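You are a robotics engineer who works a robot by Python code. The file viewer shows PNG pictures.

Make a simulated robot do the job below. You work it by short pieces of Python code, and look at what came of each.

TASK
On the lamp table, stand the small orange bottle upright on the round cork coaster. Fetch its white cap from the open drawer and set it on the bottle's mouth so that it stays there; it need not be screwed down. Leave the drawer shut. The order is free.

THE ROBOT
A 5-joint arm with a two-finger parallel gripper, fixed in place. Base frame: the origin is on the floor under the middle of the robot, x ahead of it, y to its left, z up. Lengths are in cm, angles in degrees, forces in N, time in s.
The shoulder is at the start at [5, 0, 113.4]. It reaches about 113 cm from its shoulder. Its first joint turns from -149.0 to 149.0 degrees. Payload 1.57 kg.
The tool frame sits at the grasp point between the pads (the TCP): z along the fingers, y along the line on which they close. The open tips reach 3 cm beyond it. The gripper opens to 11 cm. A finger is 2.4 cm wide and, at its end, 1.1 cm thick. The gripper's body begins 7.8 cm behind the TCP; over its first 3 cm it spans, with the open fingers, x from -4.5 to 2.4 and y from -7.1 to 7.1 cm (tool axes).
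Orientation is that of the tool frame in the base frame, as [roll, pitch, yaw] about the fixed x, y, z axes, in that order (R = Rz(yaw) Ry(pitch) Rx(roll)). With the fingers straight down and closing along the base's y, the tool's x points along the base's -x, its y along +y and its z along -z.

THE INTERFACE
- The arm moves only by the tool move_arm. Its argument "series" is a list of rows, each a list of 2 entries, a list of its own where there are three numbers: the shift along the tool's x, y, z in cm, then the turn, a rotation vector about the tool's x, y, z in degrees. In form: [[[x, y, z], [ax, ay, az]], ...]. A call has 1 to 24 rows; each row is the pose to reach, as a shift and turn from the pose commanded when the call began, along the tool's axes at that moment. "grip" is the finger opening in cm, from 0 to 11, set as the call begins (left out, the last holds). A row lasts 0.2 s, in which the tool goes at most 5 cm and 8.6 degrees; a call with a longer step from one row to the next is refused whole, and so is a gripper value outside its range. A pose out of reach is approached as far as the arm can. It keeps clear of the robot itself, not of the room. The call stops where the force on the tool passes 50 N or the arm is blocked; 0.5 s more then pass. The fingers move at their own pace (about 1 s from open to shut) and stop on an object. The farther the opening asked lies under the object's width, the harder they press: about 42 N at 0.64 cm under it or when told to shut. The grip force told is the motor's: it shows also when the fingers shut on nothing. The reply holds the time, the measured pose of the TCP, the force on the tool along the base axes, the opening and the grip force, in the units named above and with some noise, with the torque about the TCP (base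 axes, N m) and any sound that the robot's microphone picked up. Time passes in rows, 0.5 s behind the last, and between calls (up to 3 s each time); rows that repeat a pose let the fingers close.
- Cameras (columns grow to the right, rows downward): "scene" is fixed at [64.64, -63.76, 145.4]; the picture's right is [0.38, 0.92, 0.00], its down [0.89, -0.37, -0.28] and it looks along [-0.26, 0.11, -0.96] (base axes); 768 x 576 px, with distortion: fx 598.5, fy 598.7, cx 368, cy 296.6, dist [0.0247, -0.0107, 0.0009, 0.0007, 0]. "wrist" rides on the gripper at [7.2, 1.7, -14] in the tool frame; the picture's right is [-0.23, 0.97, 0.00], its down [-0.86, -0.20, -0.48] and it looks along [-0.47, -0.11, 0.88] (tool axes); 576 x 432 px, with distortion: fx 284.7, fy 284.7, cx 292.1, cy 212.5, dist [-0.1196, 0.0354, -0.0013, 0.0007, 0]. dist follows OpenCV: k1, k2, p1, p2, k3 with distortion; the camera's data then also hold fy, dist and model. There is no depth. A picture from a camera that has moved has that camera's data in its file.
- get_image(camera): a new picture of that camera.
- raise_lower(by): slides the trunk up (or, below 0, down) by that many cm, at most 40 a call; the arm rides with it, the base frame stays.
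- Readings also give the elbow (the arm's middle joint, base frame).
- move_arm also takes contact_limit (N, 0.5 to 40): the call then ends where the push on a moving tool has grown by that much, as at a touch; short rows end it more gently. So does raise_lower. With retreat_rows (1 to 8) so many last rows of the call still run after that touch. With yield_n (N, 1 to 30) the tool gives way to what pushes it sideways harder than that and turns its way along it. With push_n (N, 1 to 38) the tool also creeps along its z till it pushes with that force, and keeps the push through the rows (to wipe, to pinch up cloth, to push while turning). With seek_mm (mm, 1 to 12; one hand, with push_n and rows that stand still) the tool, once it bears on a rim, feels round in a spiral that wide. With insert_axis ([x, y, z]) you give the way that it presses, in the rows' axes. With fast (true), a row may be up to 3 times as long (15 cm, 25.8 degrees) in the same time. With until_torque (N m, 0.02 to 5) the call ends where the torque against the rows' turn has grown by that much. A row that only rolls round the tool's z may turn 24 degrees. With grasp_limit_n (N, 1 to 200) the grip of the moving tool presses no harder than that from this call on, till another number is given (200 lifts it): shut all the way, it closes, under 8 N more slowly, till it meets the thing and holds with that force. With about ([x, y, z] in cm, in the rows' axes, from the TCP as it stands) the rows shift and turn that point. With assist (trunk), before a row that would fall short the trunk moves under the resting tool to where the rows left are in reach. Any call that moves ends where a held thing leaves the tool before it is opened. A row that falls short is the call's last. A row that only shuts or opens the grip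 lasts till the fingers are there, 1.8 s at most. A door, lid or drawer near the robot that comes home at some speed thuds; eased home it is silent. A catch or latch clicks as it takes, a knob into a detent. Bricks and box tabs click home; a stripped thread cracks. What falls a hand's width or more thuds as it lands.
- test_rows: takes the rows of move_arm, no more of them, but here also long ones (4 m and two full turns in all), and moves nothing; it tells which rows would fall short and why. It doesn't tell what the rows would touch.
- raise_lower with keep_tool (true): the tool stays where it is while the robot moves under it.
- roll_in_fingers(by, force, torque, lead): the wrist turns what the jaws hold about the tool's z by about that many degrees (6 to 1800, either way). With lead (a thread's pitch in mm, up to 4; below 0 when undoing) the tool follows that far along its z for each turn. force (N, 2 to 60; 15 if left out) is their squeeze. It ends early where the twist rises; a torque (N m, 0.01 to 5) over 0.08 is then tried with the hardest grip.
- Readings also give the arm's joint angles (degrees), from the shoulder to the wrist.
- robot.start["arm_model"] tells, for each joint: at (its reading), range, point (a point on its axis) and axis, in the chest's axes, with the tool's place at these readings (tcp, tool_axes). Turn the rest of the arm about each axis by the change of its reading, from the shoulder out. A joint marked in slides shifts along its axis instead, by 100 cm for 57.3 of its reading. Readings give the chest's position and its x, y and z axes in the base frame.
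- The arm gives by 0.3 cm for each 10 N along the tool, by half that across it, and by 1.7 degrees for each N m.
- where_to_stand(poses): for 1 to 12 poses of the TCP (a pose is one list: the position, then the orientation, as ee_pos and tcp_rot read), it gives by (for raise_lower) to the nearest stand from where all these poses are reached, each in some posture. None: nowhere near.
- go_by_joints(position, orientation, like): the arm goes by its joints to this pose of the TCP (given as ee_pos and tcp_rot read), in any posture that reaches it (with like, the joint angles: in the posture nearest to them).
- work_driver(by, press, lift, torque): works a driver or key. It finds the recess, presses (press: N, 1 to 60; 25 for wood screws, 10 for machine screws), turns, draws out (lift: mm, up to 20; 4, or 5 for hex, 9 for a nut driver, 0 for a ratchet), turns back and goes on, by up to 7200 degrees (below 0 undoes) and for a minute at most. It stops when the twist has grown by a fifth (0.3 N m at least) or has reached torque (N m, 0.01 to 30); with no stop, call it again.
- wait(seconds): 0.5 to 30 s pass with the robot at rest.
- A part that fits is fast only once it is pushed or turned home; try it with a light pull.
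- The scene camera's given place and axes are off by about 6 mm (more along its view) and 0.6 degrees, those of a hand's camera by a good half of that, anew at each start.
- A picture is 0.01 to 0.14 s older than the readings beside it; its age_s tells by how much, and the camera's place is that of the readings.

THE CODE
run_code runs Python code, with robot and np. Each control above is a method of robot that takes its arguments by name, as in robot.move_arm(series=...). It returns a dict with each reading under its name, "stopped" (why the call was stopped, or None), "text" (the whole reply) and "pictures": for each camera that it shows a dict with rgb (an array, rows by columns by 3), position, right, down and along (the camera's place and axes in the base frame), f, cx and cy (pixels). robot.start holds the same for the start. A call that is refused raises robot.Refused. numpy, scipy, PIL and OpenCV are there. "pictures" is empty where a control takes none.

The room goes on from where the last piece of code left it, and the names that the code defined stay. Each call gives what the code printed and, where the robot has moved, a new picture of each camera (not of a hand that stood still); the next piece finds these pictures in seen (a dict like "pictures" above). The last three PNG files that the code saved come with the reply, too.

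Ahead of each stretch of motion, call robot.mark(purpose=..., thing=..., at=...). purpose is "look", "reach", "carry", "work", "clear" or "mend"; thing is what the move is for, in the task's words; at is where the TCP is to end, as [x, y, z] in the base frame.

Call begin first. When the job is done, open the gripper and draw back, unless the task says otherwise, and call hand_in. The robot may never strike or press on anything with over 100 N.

Request:
begin()

```text
The code runs in /workdir/runs/start0.
time_s: 0.0
ee_pos: [22.39, -54.5, 89.53]
tcp_rot: [180.0, 0.1, -180.0]
force: [-0.5, 1.0, 0.5]
ft_torque: [-0.01, -0.02, -0.01]
width: 10.98
grasp_force: 0.0
joint angles: [72.4, 0.0, 0.0, 3.0, 0.0, -90.0, -72.4]
elbow: [19.24, -45.18, 113.47]
trunk travel left (down, up): [-62.9, 34.1]
chest position: [-0.04, 0.07, 113.4]
chest axes: [[1.0, 0.0004, 0.0002], [-0.0004, 1.0, 0.0], [-0.0002, 0.0, 1.0]]
at 0 s; pictures: scene, wrist
```

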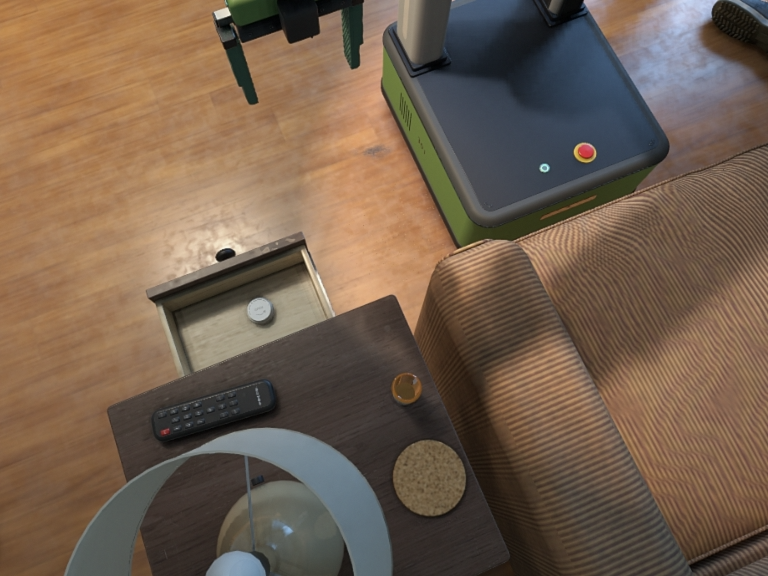

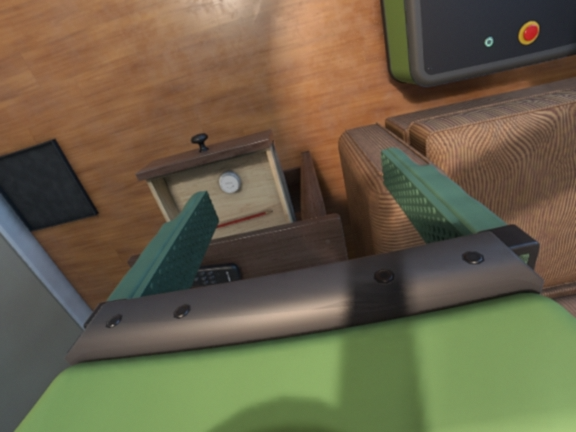

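```python
import pprint
s=robot.start
for k,v in s.items():
    if k=='pictures':
        for c,p in v.items():
            print(c,{a:(b if a!='rgb' else b.shape) for a,b in p.items()})
    else: print(k,':',v)
from PIL import Image
Image.fromarray(s['pictures']['scene']['rgb']).crop((100,200,540,576)).resize((1320,1128),Image.LANCZOS).save('a.png')
Image.fromarray(s['pictures']['wrist']['rgb']).crop((100,100,400,320)).resize((1200,880),Image.LANCZOS).save('b.png')
```

```text
stopped : None
text : time_s: 0.0
ee_pos: [22.39, -54.5, 89.53]
tcp_rot: [180.0, 0.1, -180.0]
force: [-0.5, 1.0, 0.5]
ft_torque: [-0.01, -0.02, -0.01]
width: 10.98
grasp_force: 0.0
joint angles: [72.4, 0.0, 0.0, 3.0, 0.0, -90.0, -72.4]
elbow: [19.24, -45.18, 113.47]
trunk travel left (down, up): [-62.9, 34.1]
chest position: [-0.04, 0.07, 113.4]
chest axes: [[1.0, 0.0004, 0.0002], [-0.0004, 1.0, 0.0], [-0.0002, 0.0, 1.0]]
time_s : 0.0
ee_pos : [22.39, -54.5, 89.53]
tcp_rot : [180.0, 0.1, -180.0]
force : [-0.5, 1.0, 0.5]
ft_torque : [-0.01, -0.02, -0.01]
width : 10.98
grasp_force : 0.0
joint angles : [72.4, 0.0, 0.0, 3.0, 0.0, -90.0, -72.4]
elbow : [19.24, -45.18, 113.47]
trunk travel left (down, up) : [-62.9, 34.1]
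chest position : [-0.04, 0.07, 113.4]
chest axes : [[1.0, 0.0004, 0.0002], [-0.0004, 1.0, 0.0], [-0.0002, 0.0, 1.0]]
scene {'position': array([ 64.64, -63.76, 145.4 ]), 'right': array([0.3849, 0.923 , 0.    ]), 'down': array([ 0.8868, -0.3698, -0.2773]), 'along': array([-0.256 ,  0.1067, -0.9608]), 'f': 598.5, 'cx': 368.0, 'cy': 296.6, 'fy': 598.7, 'dist': array([ 0.0247, -0.0107,  0.0009,  0.0007,  0.    ]), 'model': 'radial', 'age_s': 0.087, 'rgb': (576, 768, 3)}
wrist {'position': array([ 15.07, -52.9 , 103.58]), 'right': array([0.2283, 0.9736, 0.0013]), 'down': array([ 0.8546, -0.2011,  0.4787]), 'along': array([ 0.4662, -0.1081, -0.878 ]), 'f': 284.7, 'cx': 292.1, 'cy': 212.5, 'fy': 284.7, 'dist': array([-0.1196,  0.0354, -0.0013,  0.0007,  0.    ]), 'model': 'radial', 'age_s': 0.092, 'rgb': (432, 576, 3)}
arm_model : {'at': [72.44, 0.0, 0.0, 3.02, -0.02, -89.99, -72.43], 'range': [[-147.0, 147.0], [0.0, 0.0], [0.0, 0.0], [0.0, 22.0], [-164.0, 164.0], [-115.0, 115.0], [-172.0, 172.0]], 'point': [[5.02, 0.0, -10.99], [5.02, 0.0, 0.01], [17.09, -38.13, 0.01], [19.28, -45.06, 0.01], [19.28, -45.06, 0.01], [22.3, -54.59, 0.01], [22.29, -54.6, -6.49]], 'axis': [[-0.0002, 0.0, -1.0], [0.0, 0.0, 0.0], [0.0, 0.0, 0.0], [0.3017, -0.9534, 0.0], [0.3017, -0.9534, 0.0], [-0.9534, -0.3017, 0.0005], [-0.0004, -0.0003, -1.0]], 'slides': [False, False, False, True, False, False, False], 'tcp': [22.29, -54.6, -23.79], 'tool_axes': [[-1.0, 0.0003, 0.0004], [0.0003, 1.0, -0.0003], [-0.0004, -0.0003, -1.0]]}
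at 0 s; pictures: a.png, b.png
```

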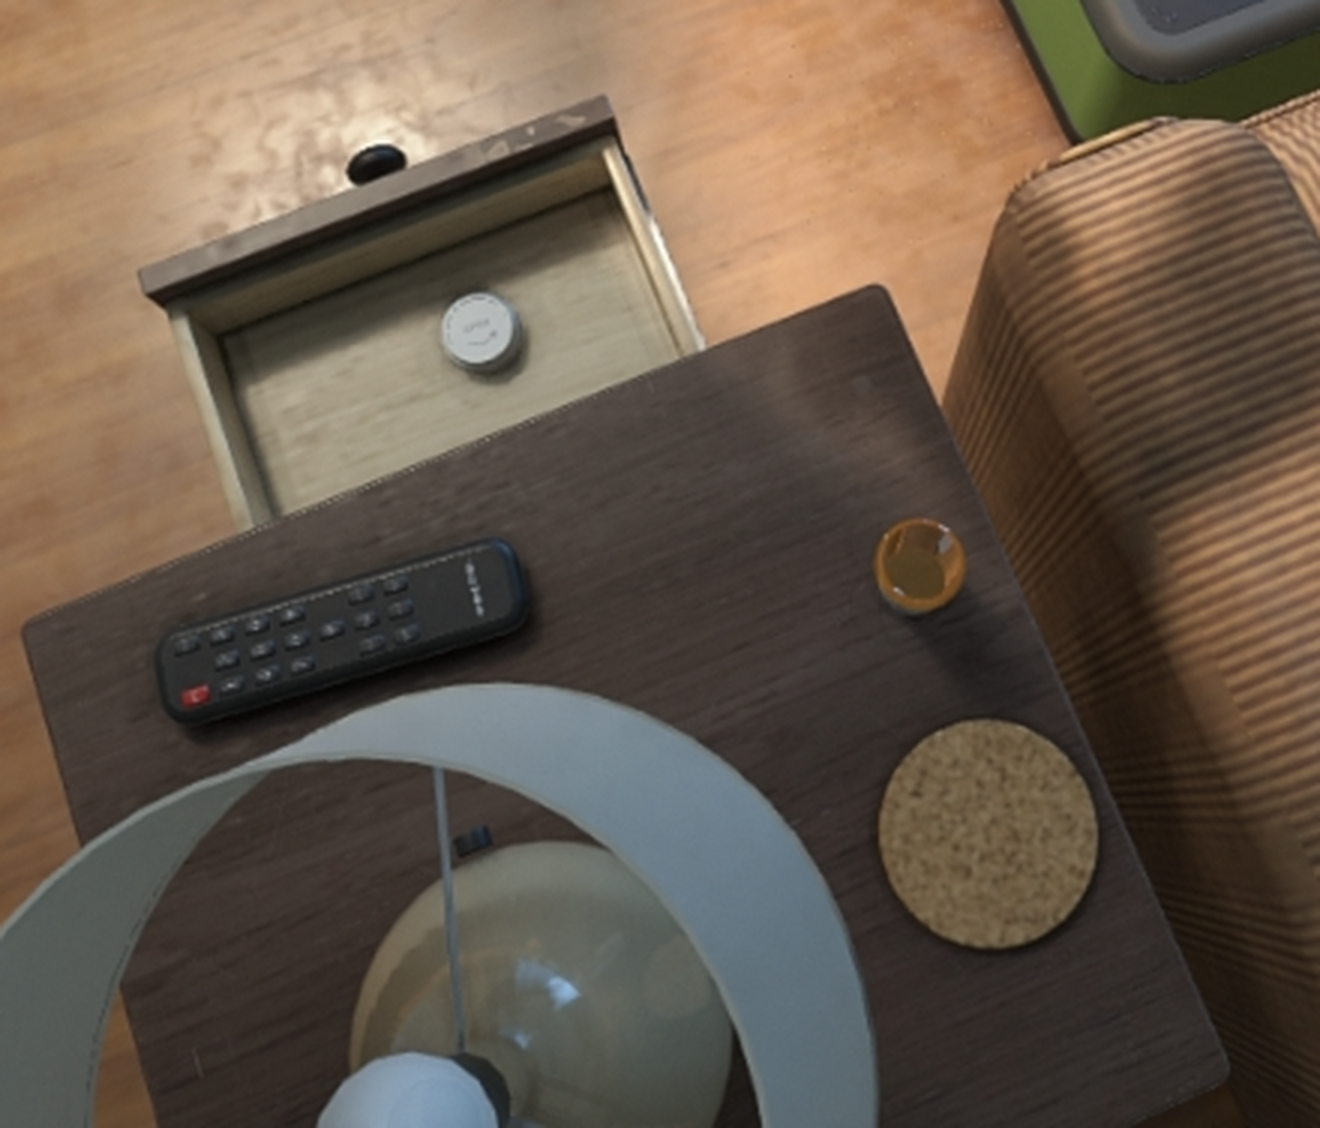

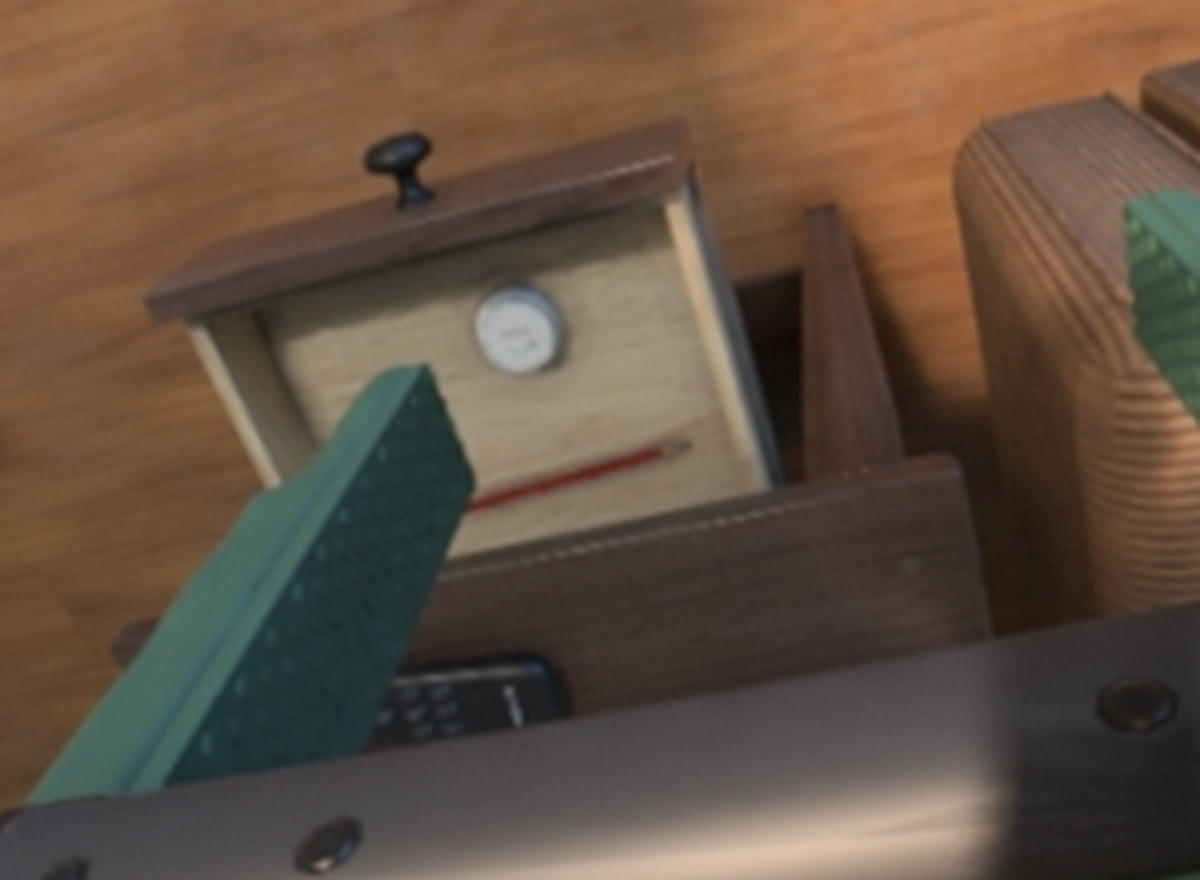

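```python
import cv2
from scipy.spatial.transform import Rotation as Rot
def K(p): return np.array([[p['f'],0,p['cx']],[0,p['fy'],p['cy']],[0,0,1.]])
def RC(p): return np.array([p['right'],p['down'],p['along']])
def ray(p,uv):
    n=cv2.undistortPointsIter(np.array([[uv]],float),K(p),np.array(p['dist']),None,None,(3,100,1e-9))[0,0]
    d=RC(p).T@np.array([n[0],n[1],1]);return np.array(p['position'],float),d/np.linalg.norm(d)
def onz(p,uv,z):
    o,d=ray(p,uv);return o+d*(z-o[2])/d[2]
def proj(p,X):
    X=np.atleast_2d(np.array(X,float));Y=(X-p['position'])@RC(p).T
    return cv2.projectPoints(Y,np.zeros(3),np.zeros(3),K(p),np.array(p['dist']))[0][:,0]
def tri(*obs):
    A=np.zeros((3,3));b=np.zeros(3);rs=[ray(p,uv) for p,uv in obs]
    for o,d in rs:
        M=np.eye(3)-np.outer(d,d);A+=M;b+=M@o
    X=np.linalg.solve(A,b)
    return X.round(2),[round(float(np.linalg.norm(np.cross(X-o,d))),2) for o,d in rs]
S0=s['pictures']['scene'];W0=s['pictures']['wrist']
a=lambda u,v:(100+(u+.5)/3-.5,200+(v+.5)/3-.5)
b=lambda u,v:(100+(u+.5)/4-.5,100+(v+.5)/4-.5)
for n,x,y in [('cap top',(479,330),(517,335)),('table corner R',(882,284),(958,458)),('table corner L',(22,626),(112,640)),('drawer front top L outer',(138,270),(145,297)),('drawer front top R outer',(605,96),(688,157)),('knob',(377,163),(397,152)),('remote logo',(475,590),(513,705)),('floor L',(222,338),(260,312)),('floor R',(612,188),(665,207)),('side R top',(612,148),(675,205)),('side L top',(176,310),(198,327))]:
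    print(n,tri((S0,a(*x)),(W0,b(*y))))
def crop(p,box,k,name):
    im=Image.fromarray(p['rgb']).crop(box);im.resize((im.width*k,im.height*k),Image.BICUBIC).save(name)
crop(S0,(370,350,490,530),7,'a.png')
crop(S0,(200,230,340,350),8,'b.png')
```

```text
cap top (array([ 34.19, -70.66,  49.43]), [0.06, 0.06])
table corner R (array([ 42.24, -50.13,  56.87]), [0.01, 0.01])
table corner L (array([ 42.38, -94.98,  57.93]), [0.13, 0.13])
drawer front top L outer (array([ 26.11, -85.5 ,  55.11]), [0.05, 0.05])
drawer front top R outer (array([ 26.12, -59.27,  54.52]), [0.2, 0.2])
knob (array([ 23.47, -72.55,  51.2 ]), [0.11, 0.11])
remote logo (array([ 49.45, -74.26,  59.93]), [0.05, 0.05])
floor L (array([ 29.51, -83.48,  49.91]), [0.24, 0.24])
floor R (array([ 29.38, -61.12,  49.92]), [0.26, 0.26])
side R top (array([ 28.48, -60.26,  53.23]), [0.13, 0.13])
side L top (array([ 28.47, -84.56,  53.76]), [0.12, 0.12])
at 0 s; pictures: a.png, b.png
```

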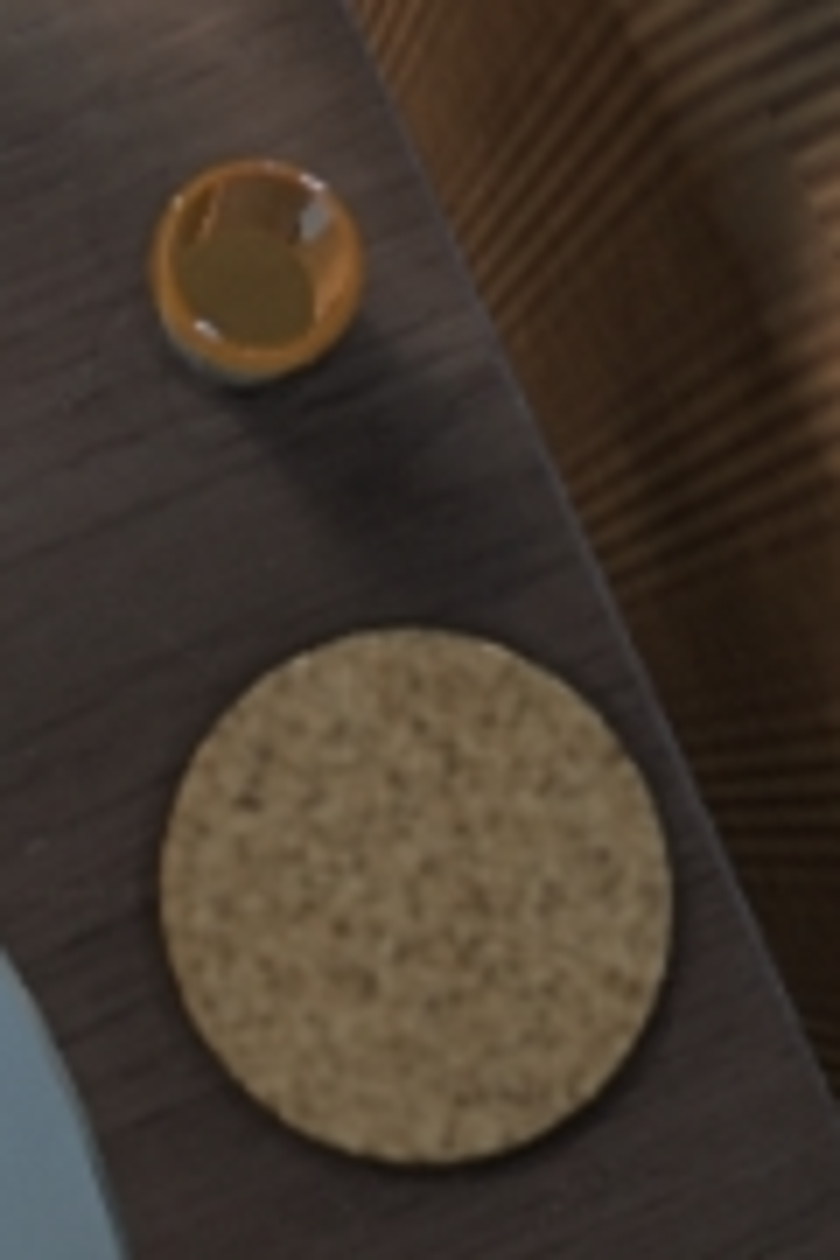

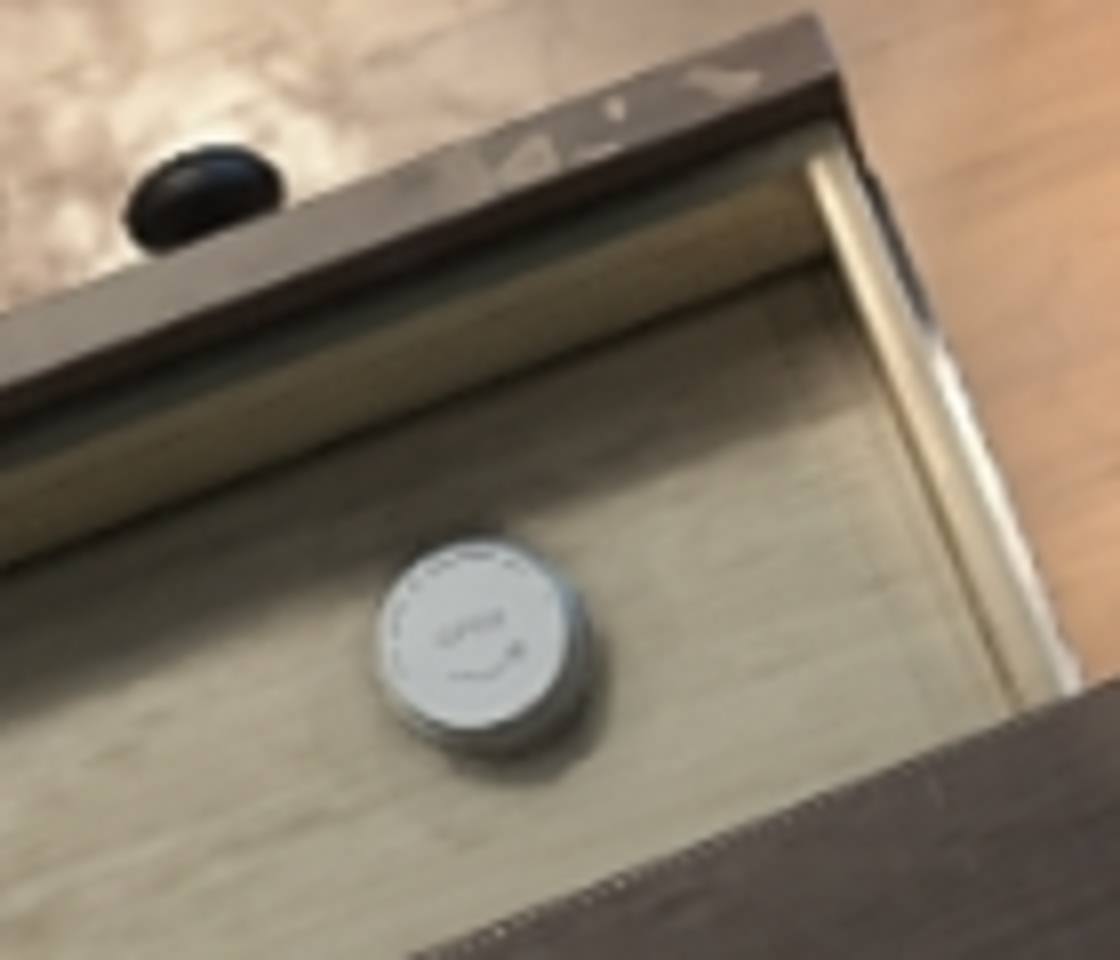

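```python
c=lambda u,v:(370+(u+.5)/7-.5,350+(v+.5)/7-.5)
def circ(P):
    P=np.array(P)[:,:2];A=np.c_[2*P,np.ones(len(P))];x=np.linalg.lstsq(A,(P**2).sum(1),rcond=None)[0]
    r=np.sqrt(x[2]+x[0]**2+x[1]**2);return x[:2].round(2),round(r,2),np.round(np.std(np.linalg.norm(P-x[:2],axis=1)),3)
print('coaster',circ([onz(S0,c(*q),57.6) for q in [(160,890),(672,900),(415,628),(420,1163),(230,710),(600,712),(238,1085),(600,1085)]]))
for z in (61,62,63,64,65,66):
    print('bottle rim',z,circ([onz(S0,c(*q),z) for q in [(150,265),(365,265),(257,158),(257,372),(182,190),(333,190),(333,340)]]))
print('bottle floor',circ([onz(S0,c(*q),57.4) for q in [(245,233),(313,295),(290,250),(195,250)]]), onz(S0,c(240,388),57.1))
print('table far corner',onz(S0,a(1228,1085),57))
print('lamp switch',onz(S0,a(474,840),58))
for z in (62,66,70): print('lamp body',z,circ([onz(S0,a(*q),z) for q in [(350,1040),(400,910),(540,842),(690,905),(733,1050)]]))
top=[(273,768),(350,759),(450,768),(560,810),(660,900),(730,1010),(762,1120),(160,880),(100,1050)]
bot=[(300,735),(400,695),(500,683),(620,705),(760,800),(850,930),(878,1080)]
for z in (85,90,95,100,105,110):
    print(z,'A',circ([onz(S0,a(*q),z) for q in [(300,735),(400,695),(500,683),(620,705),(760,800),(850,930),(878,1080),(160,870),(100,1050)]]),'B',circ([onz(S0,a(*q),z) for q in [(273,768),(350,759),(450,768),(560,810),(660,900),(730,1010),(762,1120),(130,815),(0,930)]]))
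for q in [(437,268),(490,240),(517,243),(415,335),(560,330),(690,560)]:
    print(q,onz(S0,q,58).round(1),onz(S0,q,65).round(1))
print('armrest',tri((S0,a(1165,118)),(W0,b(1110,95))),tri((S0,a(1025,180)),(W0,b(985,125))))
for P in ([34.2,-70.7,50],[55,-52.5,62],[67,-54,62],[21,-72.5,52],[40,-72.5,52]):
    print(P,robot.where_to_stand(poses=[P+[180,0,180]])['text'])
```

```text
coaster (array([ 68.77, -56.23]), np.float64(5.11), np.float64(0.034))
bottle rim 61 (array([ 56.46, -54.51]), np.float64(2.14), np.float64(0.018))
bottle rim 62 (array([ 56.56, -54.62]), np.float64(2.11), np.float64(0.018))
bottle rim 63 (array([ 56.65, -54.73]), np.float64(2.09), np.float64(0.018))
bottle rim 64 (array([ 56.75, -54.84]), np.float64(2.06), np.float64(0.018))
bottle rim 65 (array([ 56.85, -54.95]), np.float64(2.04), np.float64(0.018))
bottle rim 66 (array([ 56.95, -55.06]), np.float64(2.01), np.float64(0.017))
bottle floor (array([ 56.74, -54.73]), np.float64(1.48), np.float64(0.011)) [ 58.29418785 -55.45815995  57.1       ]
table far corner [ 82.88152955 -50.67818731  57.        ]
lamp switch [ 59.90923897 -78.44695254  58.        ]
lamp body 62 (array([ 69.  , -77.85]), np.float64(8.26), np.float64(0.075))
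lamp body 66 (array([ 68.79, -77.17]), np.float64(7.86), np.float64(0.071))
lamp body 70 (array([ 68.59, -76.5 ]), np.float64(7.46), np.float64(0.068))
85 A (array([ 68.25, -76.09]), np.float64(12.15), np.float64(0.134)) B (array([ 70.06, -81.92]), np.float64(13.69), np.float64(0.073))
90 A (array([ 67.95, -75.07]), np.float64(11.14), np.float64(0.123)) B (array([ 69.61, -80.42]), np.float64(12.56), np.float64(0.067))
95 A (array([ 67.65, -74.05]), np.float64(10.14), np.float64(0.112)) B (array([ 69.16, -78.91]), np.float64(11.43), np.float64(0.061))
100 A (array([ 67.35, -73.03]), np.float64(9.13), np.float64(0.101)) B (array([ 68.71, -77.41]), np.float64(10.29), np.float64(0.055))
105 A (array([ 67.05, -72.01]), np.float64(8.13), np.float64(0.09)) B (array([ 68.26, -75.91]), np.float64(9.16), np.float64(0.049))
110 A (array([ 66.76, -70.99]), np.float64(7.12), np.float64(0.079)) B (array([ 67.81, -74.4 ]), np.float64(8.03), np.float64(0.043))
(437, 268) [ 41.2 -42.5  58. ] [ 43.1 -44.2  65. ]
(490, 240) [ 40.2 -32.9  58. ] [ 42.2 -35.4  65. ]
(517, 243) [ 42.3 -29.3  58. ] [ 44.1 -32.1  65. ]
(415, 335) [ 49.6 -49.9  58. ] [ 50.8 -51.   65. ]
(560, 330) [ 57.1 -29.6  58. ] [ 57.7 -32.4  65. ]
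(690, 560) [ 91.7 -28.5  58. ] [ 89.5 -31.3  65. ]
armrest (array([ 33.41, -31.23,  36.91]), [5.25, 5.25]) (array([ 33.48, -39.84,  36.3 ]), [4.1, 4.1])
[34.2, -70.7, 50] by: None
[55, -52.5, 62] by: None
[67, -54, 62] by: None
[21, -72.5, 52] by: None
[40, -72.5, 52] by: None
at 0 s; pictures: scene, wrist
```

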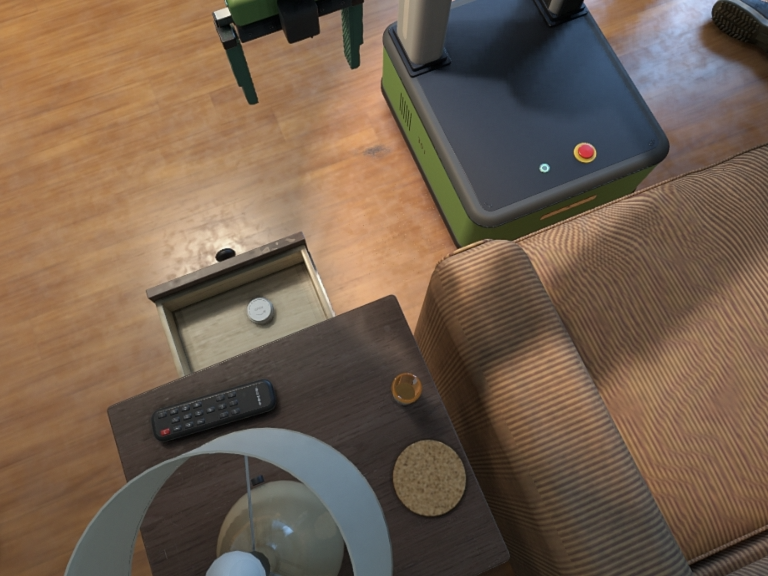

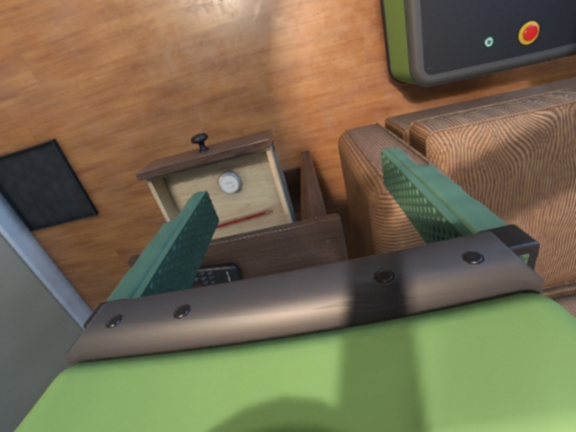

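```python
def T(rows):
    try:
        r=robot.test_rows(series=rows);print(rows,'->',r['text'])
    except robot.Refused as e: print(rows,'REF',e)
Z=[0,0,0]
for d in (1,3,5,8,12,20,30): T([[[0,0,d],Z]])
for d in (-3,-8): T([[[0,0,d],Z]])
T([[[-12,-16,0],Z]])
T([[[-46,-2,0],Z]])
T([[[-46,-2,25],Z]])
for P in ([34.2,-70.7,89.5],[34.2,-70.7,80],[34.2,-70.7,70],[34.2,-70.7,60],[34.2,-70.7,55],[56.7,-54.8,62],[56.7,-54.8,70],[68.8,-56.2,62]):
    print(P,robot.where_to_stand(poses=[P+[180,0,180]])['text'])
```

```text
[[[0, 0, 1], [0, 0, 0]]] -> would fall short: row 1 (row 1: the arm can't take that pose from this posture; short by 1.0 cm and 0.0 degrees; no clear posture reaches the last pose from here; with assist the robot looks for a place from which the rows are in reach)
[[[0, 0, 3], [0, 0, 0]]] -> would fall short: row 1 (row 1: the arm can't take that pose from this posture; short by 3.0 cm and 0.0 degrees; no clear posture reaches the last pose from here; with assist the robot looks for a place from which the rows are in reach)
[[[0, 0, 5], [0, 0, 0]]] -> would fall short: row 1 (row 1: the arm can't take that pose from this posture; short by 4.9 cm and 0.0 degrees; the last pose is in reach with the trunk moved by -5.0 cm; with assist the robot looks for a place from which the rows are in reach)
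[[[0, 0, 8], [0, 0, 0]]] -> would fall short: row 1 (row 1: the arm can't take that pose from this posture; short by 7.9 cm and 0.0 degrees; no clear posture reaches the last pose from here; with assist the robot looks for a place from which the rows are in reach)
[[[0, 0, 12], [0, 0, 0]]] -> would fall short: row 1 (row 1: the arm can't take that pose from this posture; short by 11.9 cm and 0.0 degrees; no clear posture reaches the last pose from here; with assist the robot looks for a place from which the rows are in reach)
[[[0, 0, 20], [0, 0, 0]]] -> would fall short: row 1 (row 1: the arm can't take that pose from this posture; short by 19.9 cm and 0.0 degrees; the last pose is in reach with the trunk moved by -20.0 cm; with assist the robot looks for a place from which the rows are in reach)
[[[0, 0, 30], [0, 0, 0]]] -> would fall short: row 1 (row 1: the arm can't take that pose from this posture; short by 29.9 cm and 0.0 degrees; the last pose is in reach with the trunk moved by -30.0 cm; with assist the robot looks for a place from which the rows are in reach)
[[[0, 0, -3], [0, 0, 0]]] -> would fall short: row 1 (row 1: the arm can't take that pose from this posture; short by 3.0 cm and 0.0 degrees; no clear posture reaches the last pose from here; with assist the robot looks for a place from which the rows are in reach)
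[[[0, 0, -8], [0, 0, 0]]] -> would fall short: row 1 (row 1: the arm can't take that pose from this posture; short by 8.1 cm and 0.0 degrees; no clear posture reaches the last pose from here; with assist the robot looks for a place from which the rows are in reach)
[[[-12, -16, 0], [0, 0, 0]]] -> every row is in reach
[[[-46, -2, 0], [0, 0, 0]]] -> every row is in reach
[[[-46, -2, 25], [0, 0, 0]]] -> would fall short: row 1 (row 1: the arm can't take that pose from this posture; short by 52.1 cm and 0.0 degrees; the last pose is in reach with the trunk moved by -25.0 cm; with assist the robot looks for a place from which the rows are in reach)
[34.2, -70.7, 89.5] by: 0.0
[34.2, -70.7, 80] by: None
[34.2, -70.7, 70] by: None
[34.2, -70.7, 60] by: None
[34.2, -70.7, 55] by: None
[56.7, -54.8, 62] by: None
[56.7, -54.8, 70] by: None
[68.8, -56.2, 62] by: None
at 0 s; pictures: scene, wrist
```

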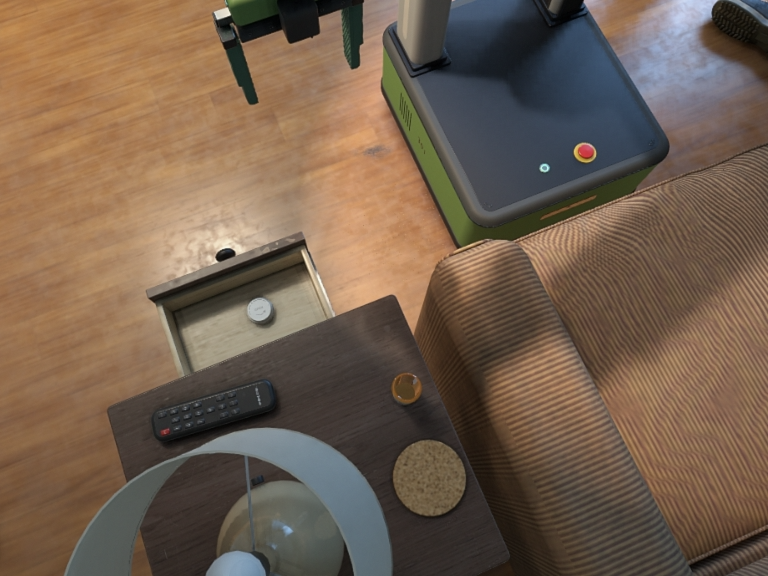

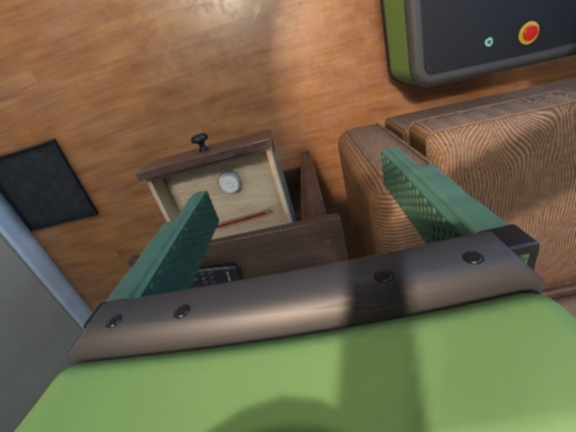

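```python
cmd={'xy':np.array([22.33,-54.55]),'yaw':180.0}   # commanded pose; yaw = heading of the tool's x
def Rtool(yaw): return Rot.from_euler('xyz',[180,0,yaw],degrees=True).as_matrix()
def prof(n,ramp=0.3):
    t=(np.arange(n)+.5)/n;v=np.minimum(1,np.minimum(t,1-t)/ramp);v=np.sin(v*np.pi/2);return np.cumsum(v)/v.sum()
def mkrows(xy,yaw=None,n=None,via=None,vmax=4.2,wmax=7.8):
    yaw=cmd['yaw'] if yaw is None else yaw
    p0=cmd['xy'];p1=np.array(xy,float);R=Rtool(cmd['yaw']);dy=yaw-cmd['yaw']
    m=(p0+p1)/2 if via is None else np.array(via,float)
    for k in ([n] if n else range(2,25)):
        u=prof(k);P=np.array([(1-x)**2*p0+2*x*(1-x)*m+x*x*p1 for x in u])
        st=np.linalg.norm(np.diff(np.vstack([p0,P]),axis=0),axis=1).max();sw=np.abs(np.diff(np.r_[0,u*dy])).max()
        if st<=vmax and sw<=wmax: break
    return [[[float(q) for q in (R.T@np.r_[p-p0,0]).round(3)],[0,0,float(round(-dy*x,3))]] for p,x in zip(P,u)]
def go(xy,yaw=None,n=None,via=None,vmax=4.2,**kw):
    rows=mkrows(xy,yaw,n,via,vmax)
    r=robot.move_arm(series=rows,**kw)
    if r['stopped'] is None: cmd['xy']=np.array(xy,float)
    else: cmd['xy']=np.array(r['ee_pos'][:2])
    if yaw is not None: cmd['yaw']=yaw
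    print(r['text']);return r
rows=mkrows([56.7,-54.8],90);print(len(rows),robot.test_rows(series=rows)['text'])
robot.mark(purpose='reach',thing='small orange bottle',at=[56.7,-54.8,62.5])
r=go([56.7,-54.8],90,grip=8.0)
```

```text
15 every row is in reach
time_s: 3.5
ee_pos: [56.64, -54.97, 89.6]
tcp_rot: [180.0, 0.3, 89.8]
force: [0.8, 0.4, 0.3]
ft_torque: [-0.04, -0.02, -0.05]
width: 7.99
grasp_force: 0.1
joint angles: [46.7, 0.0, 0.0, 13.4, -0.3, -89.8, 43.4]
elbow: [49.62, -47.39, 113.01]
joints allow a turn about the tool's z of: [130.0, -210.0]
trunk travel left (down, up): [-62.9, 34.1]
chest position: [-0.03, 0.07, 113.4]
chest axes: [[1.0, 0.0004, 0.0001], [-0.0004, 1.0, 0.0], [-0.0001, 0.0, 1.0]]
at 4 s; pictures: scene, wrist
```

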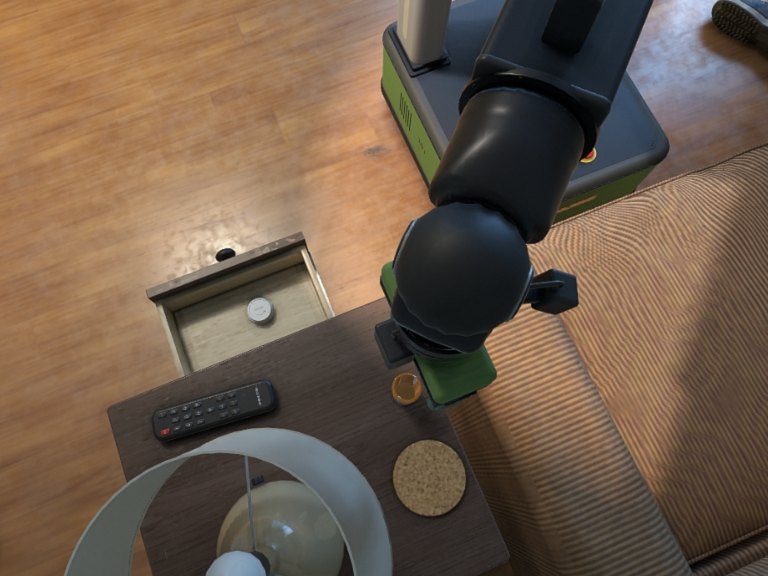

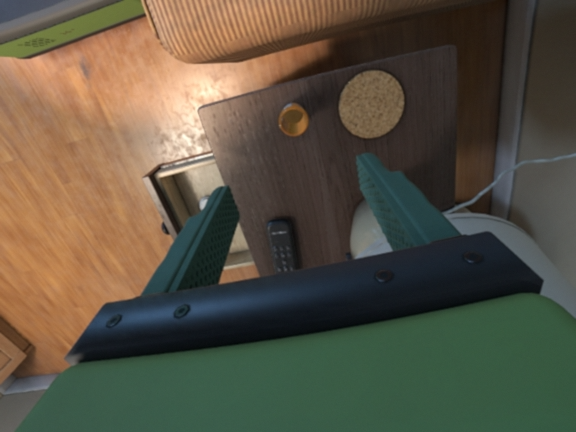

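```python
W1=seen['wrist'];S1=seen['scene']
crop(W1,(260,55,420,155),8,'a.png')
crop(W1,(330,170,576,340),5,'b.png')
print(W1['position'])
print('rim',tri((S0,c(257,265)),(W1,(293.5,121.5))))
print('coaster',tri((S0,c(416,896)),(W1,(371.5,104))))
print('corner',tri((S0,a(882,284)),(W1,(198.5,106)),(W0,b(958,458))),tri((W1,(198.5,106)),(W0,b(958,458))))
print('far corner',tri((S0,a(1228,1085)),(W1,(456,45))))
im=W1['rgb'].copy()
for z,rr in ((80,13.2),(100,10.3)):
    th=np.linspace(0,2*np.pi,120);P=np.c_[68.7+rr*np.cos(th),-77.3+rr*np.sin(th),np.full(120,z)]
    for u,v in proj(W1,P):
        if 0<=u<576 and 0<=v<432: cv2.circle(im,(int(u),int(v)),1,(255,0,0),-1)
Image.fromarray(im).resize((1152,864)).save('c.png')
```

```text
[ 58.31 -47.8  103.43]
rim (array([ 56.86, -55.03,  65.49]), [0.05, 0.05])
coaster (array([ 68.77, -56.38,  58.46]), [0.06, 0.06])
corner (array([ 42.3 , -50.32,  56.9 ]), [0.18, 0.39, 0.21]) (array([ 42.33, -50.41,  56.78]), [0.29, 0.29])
far corner (array([ 82.92, -50.7 ,  56.55]), [0.1, 0.1])
at 4 s; pictures: a.png, b.png, c.png
```

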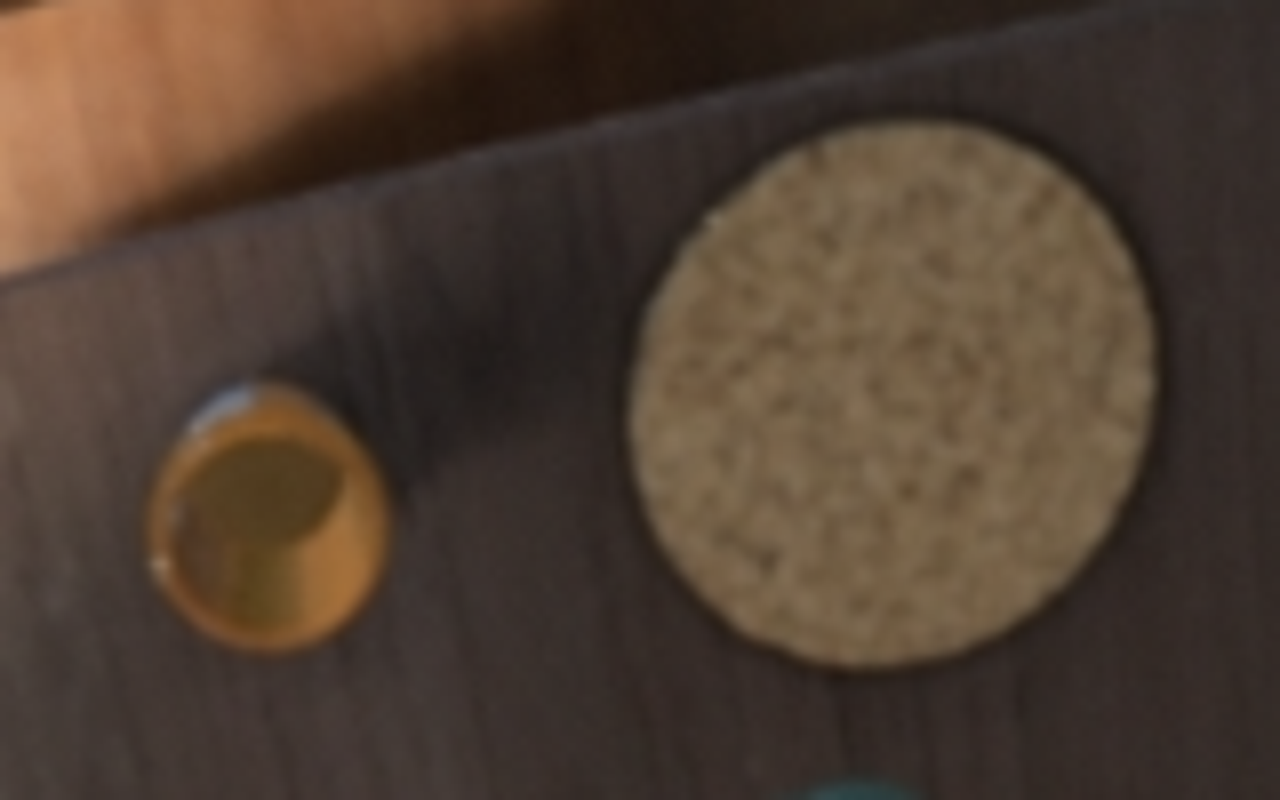

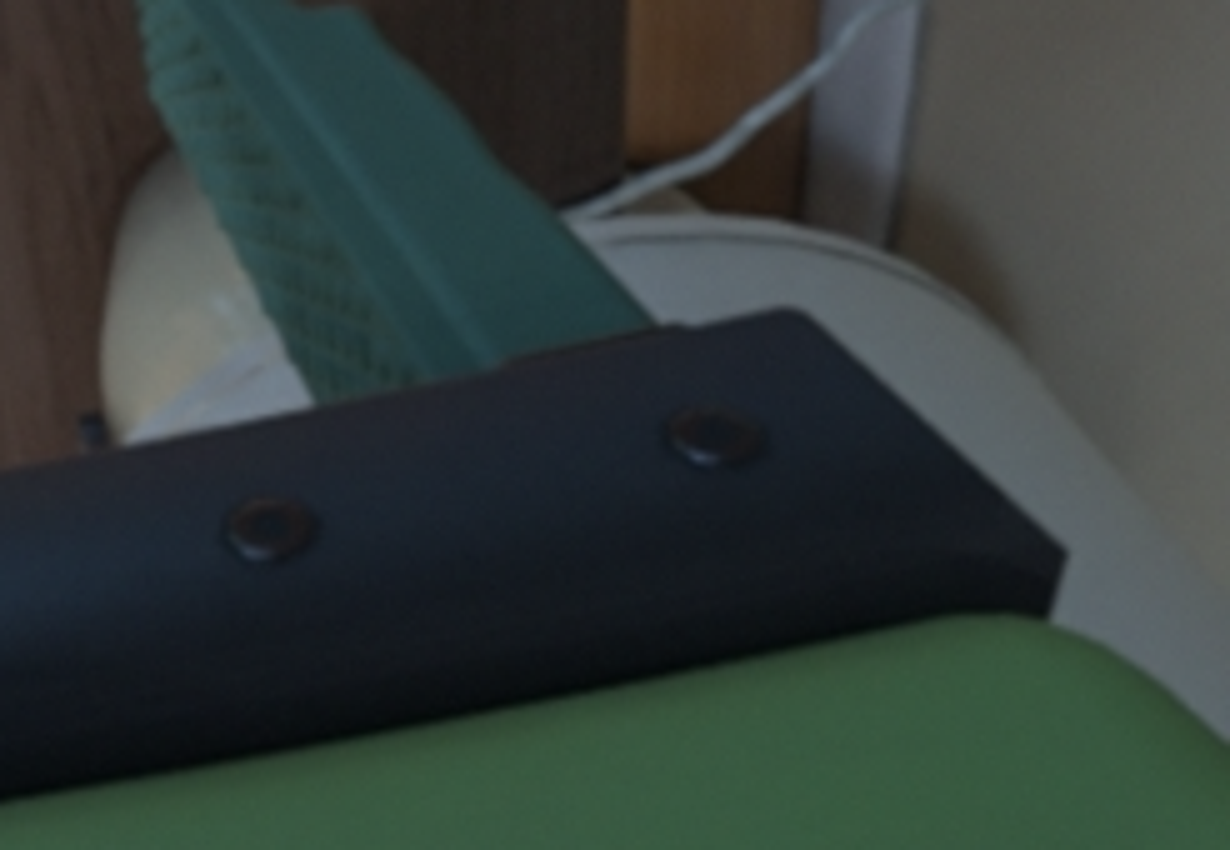

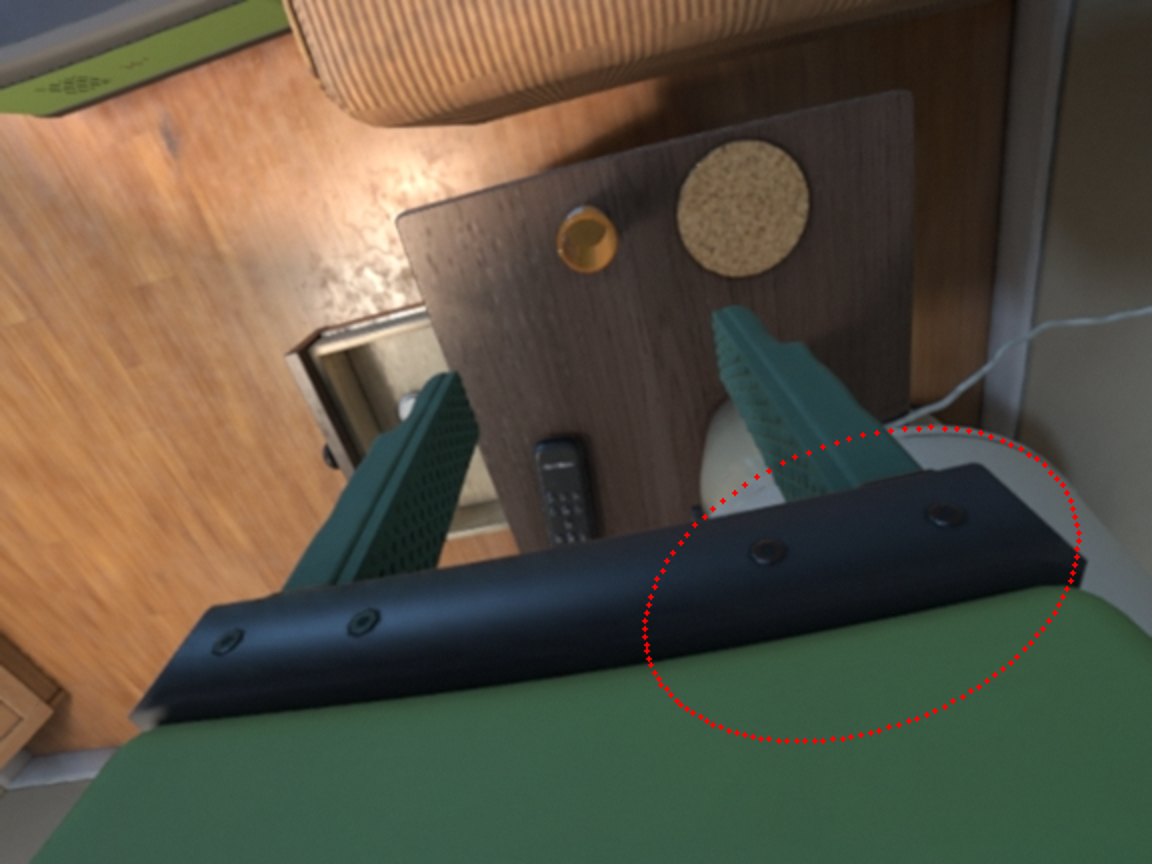

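```python
for q in [(376,327),(386,367)]:
    print([onz(S1,q,z).round(1) for z in (98,101,104)])
r=robot.raise_lower(by=-26.5);print(r['text'])
```

```text
[array([ 54.6, -58.9,  98. ]), array([ 55.3, -59.2, 101. ]), array([ 55.9, -59.5, 104. ])]
[array([ 57.9, -59.4,  98. ]), array([ 58.4, -59.7, 101. ]), array([ 58.8, -60. , 104. ])]
time_s: 6.9
ee_pos: [56.56, -55.0, 63.15]
tcp_rot: [179.9, 0.3, 89.9]
force: [-0.5, 0.3, -0.5]
ft_torque: [0.0, 0.03, 0.03]
width: 7.99
grasp_force: 0.0
joint angles: [46.8, 0.0, 0.0, 13.3, -0.2, -89.7, 43.3]
elbow: [49.84, -47.5, 86.99]
trunk travel left (down, up): [-36.4, 60.6]
chest position: [0.05, 0.01, 86.88]
chest axes: [[1.0, 0.0003, 0.0001], [-0.0003, 1.0, 0.0], [-0.0001, 0.0, 1.0]]
at 7 s; pictures: scene, wrist
```

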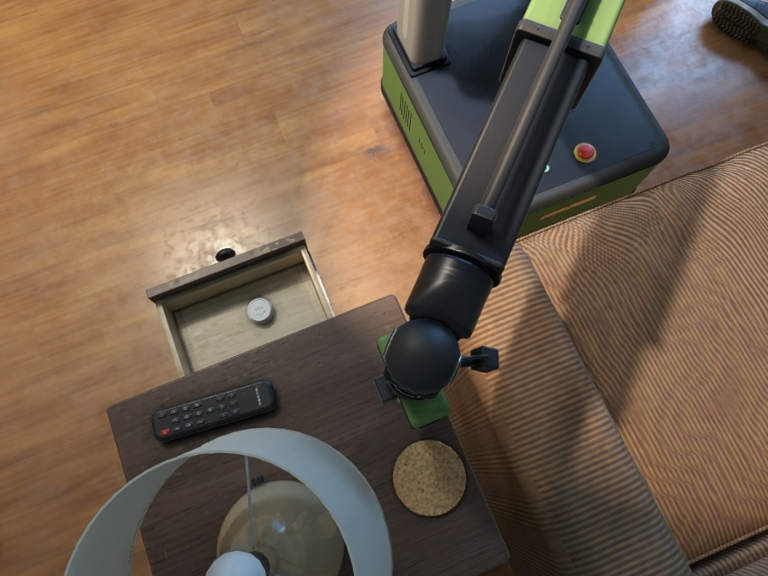

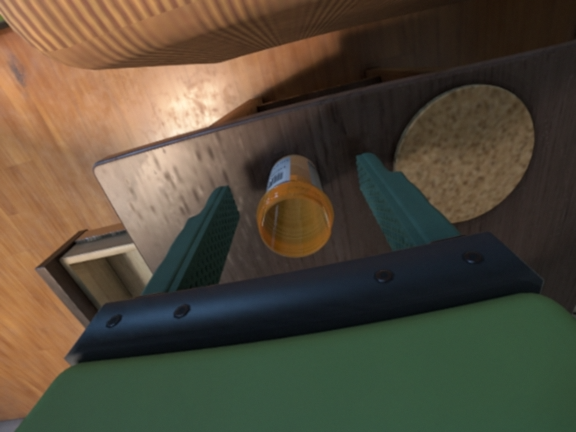

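```python
W2=seen['wrist'];S2=seen['scene'];print(W2['position'])
crop(W2,(235,140,355,270),9,'a.png')
crop(W2,(380,70,550,235),6,'b.png')
```

```text
[ 58.15 -47.66  77.1 ]
at 7 s; pictures: a.png, b.png
```

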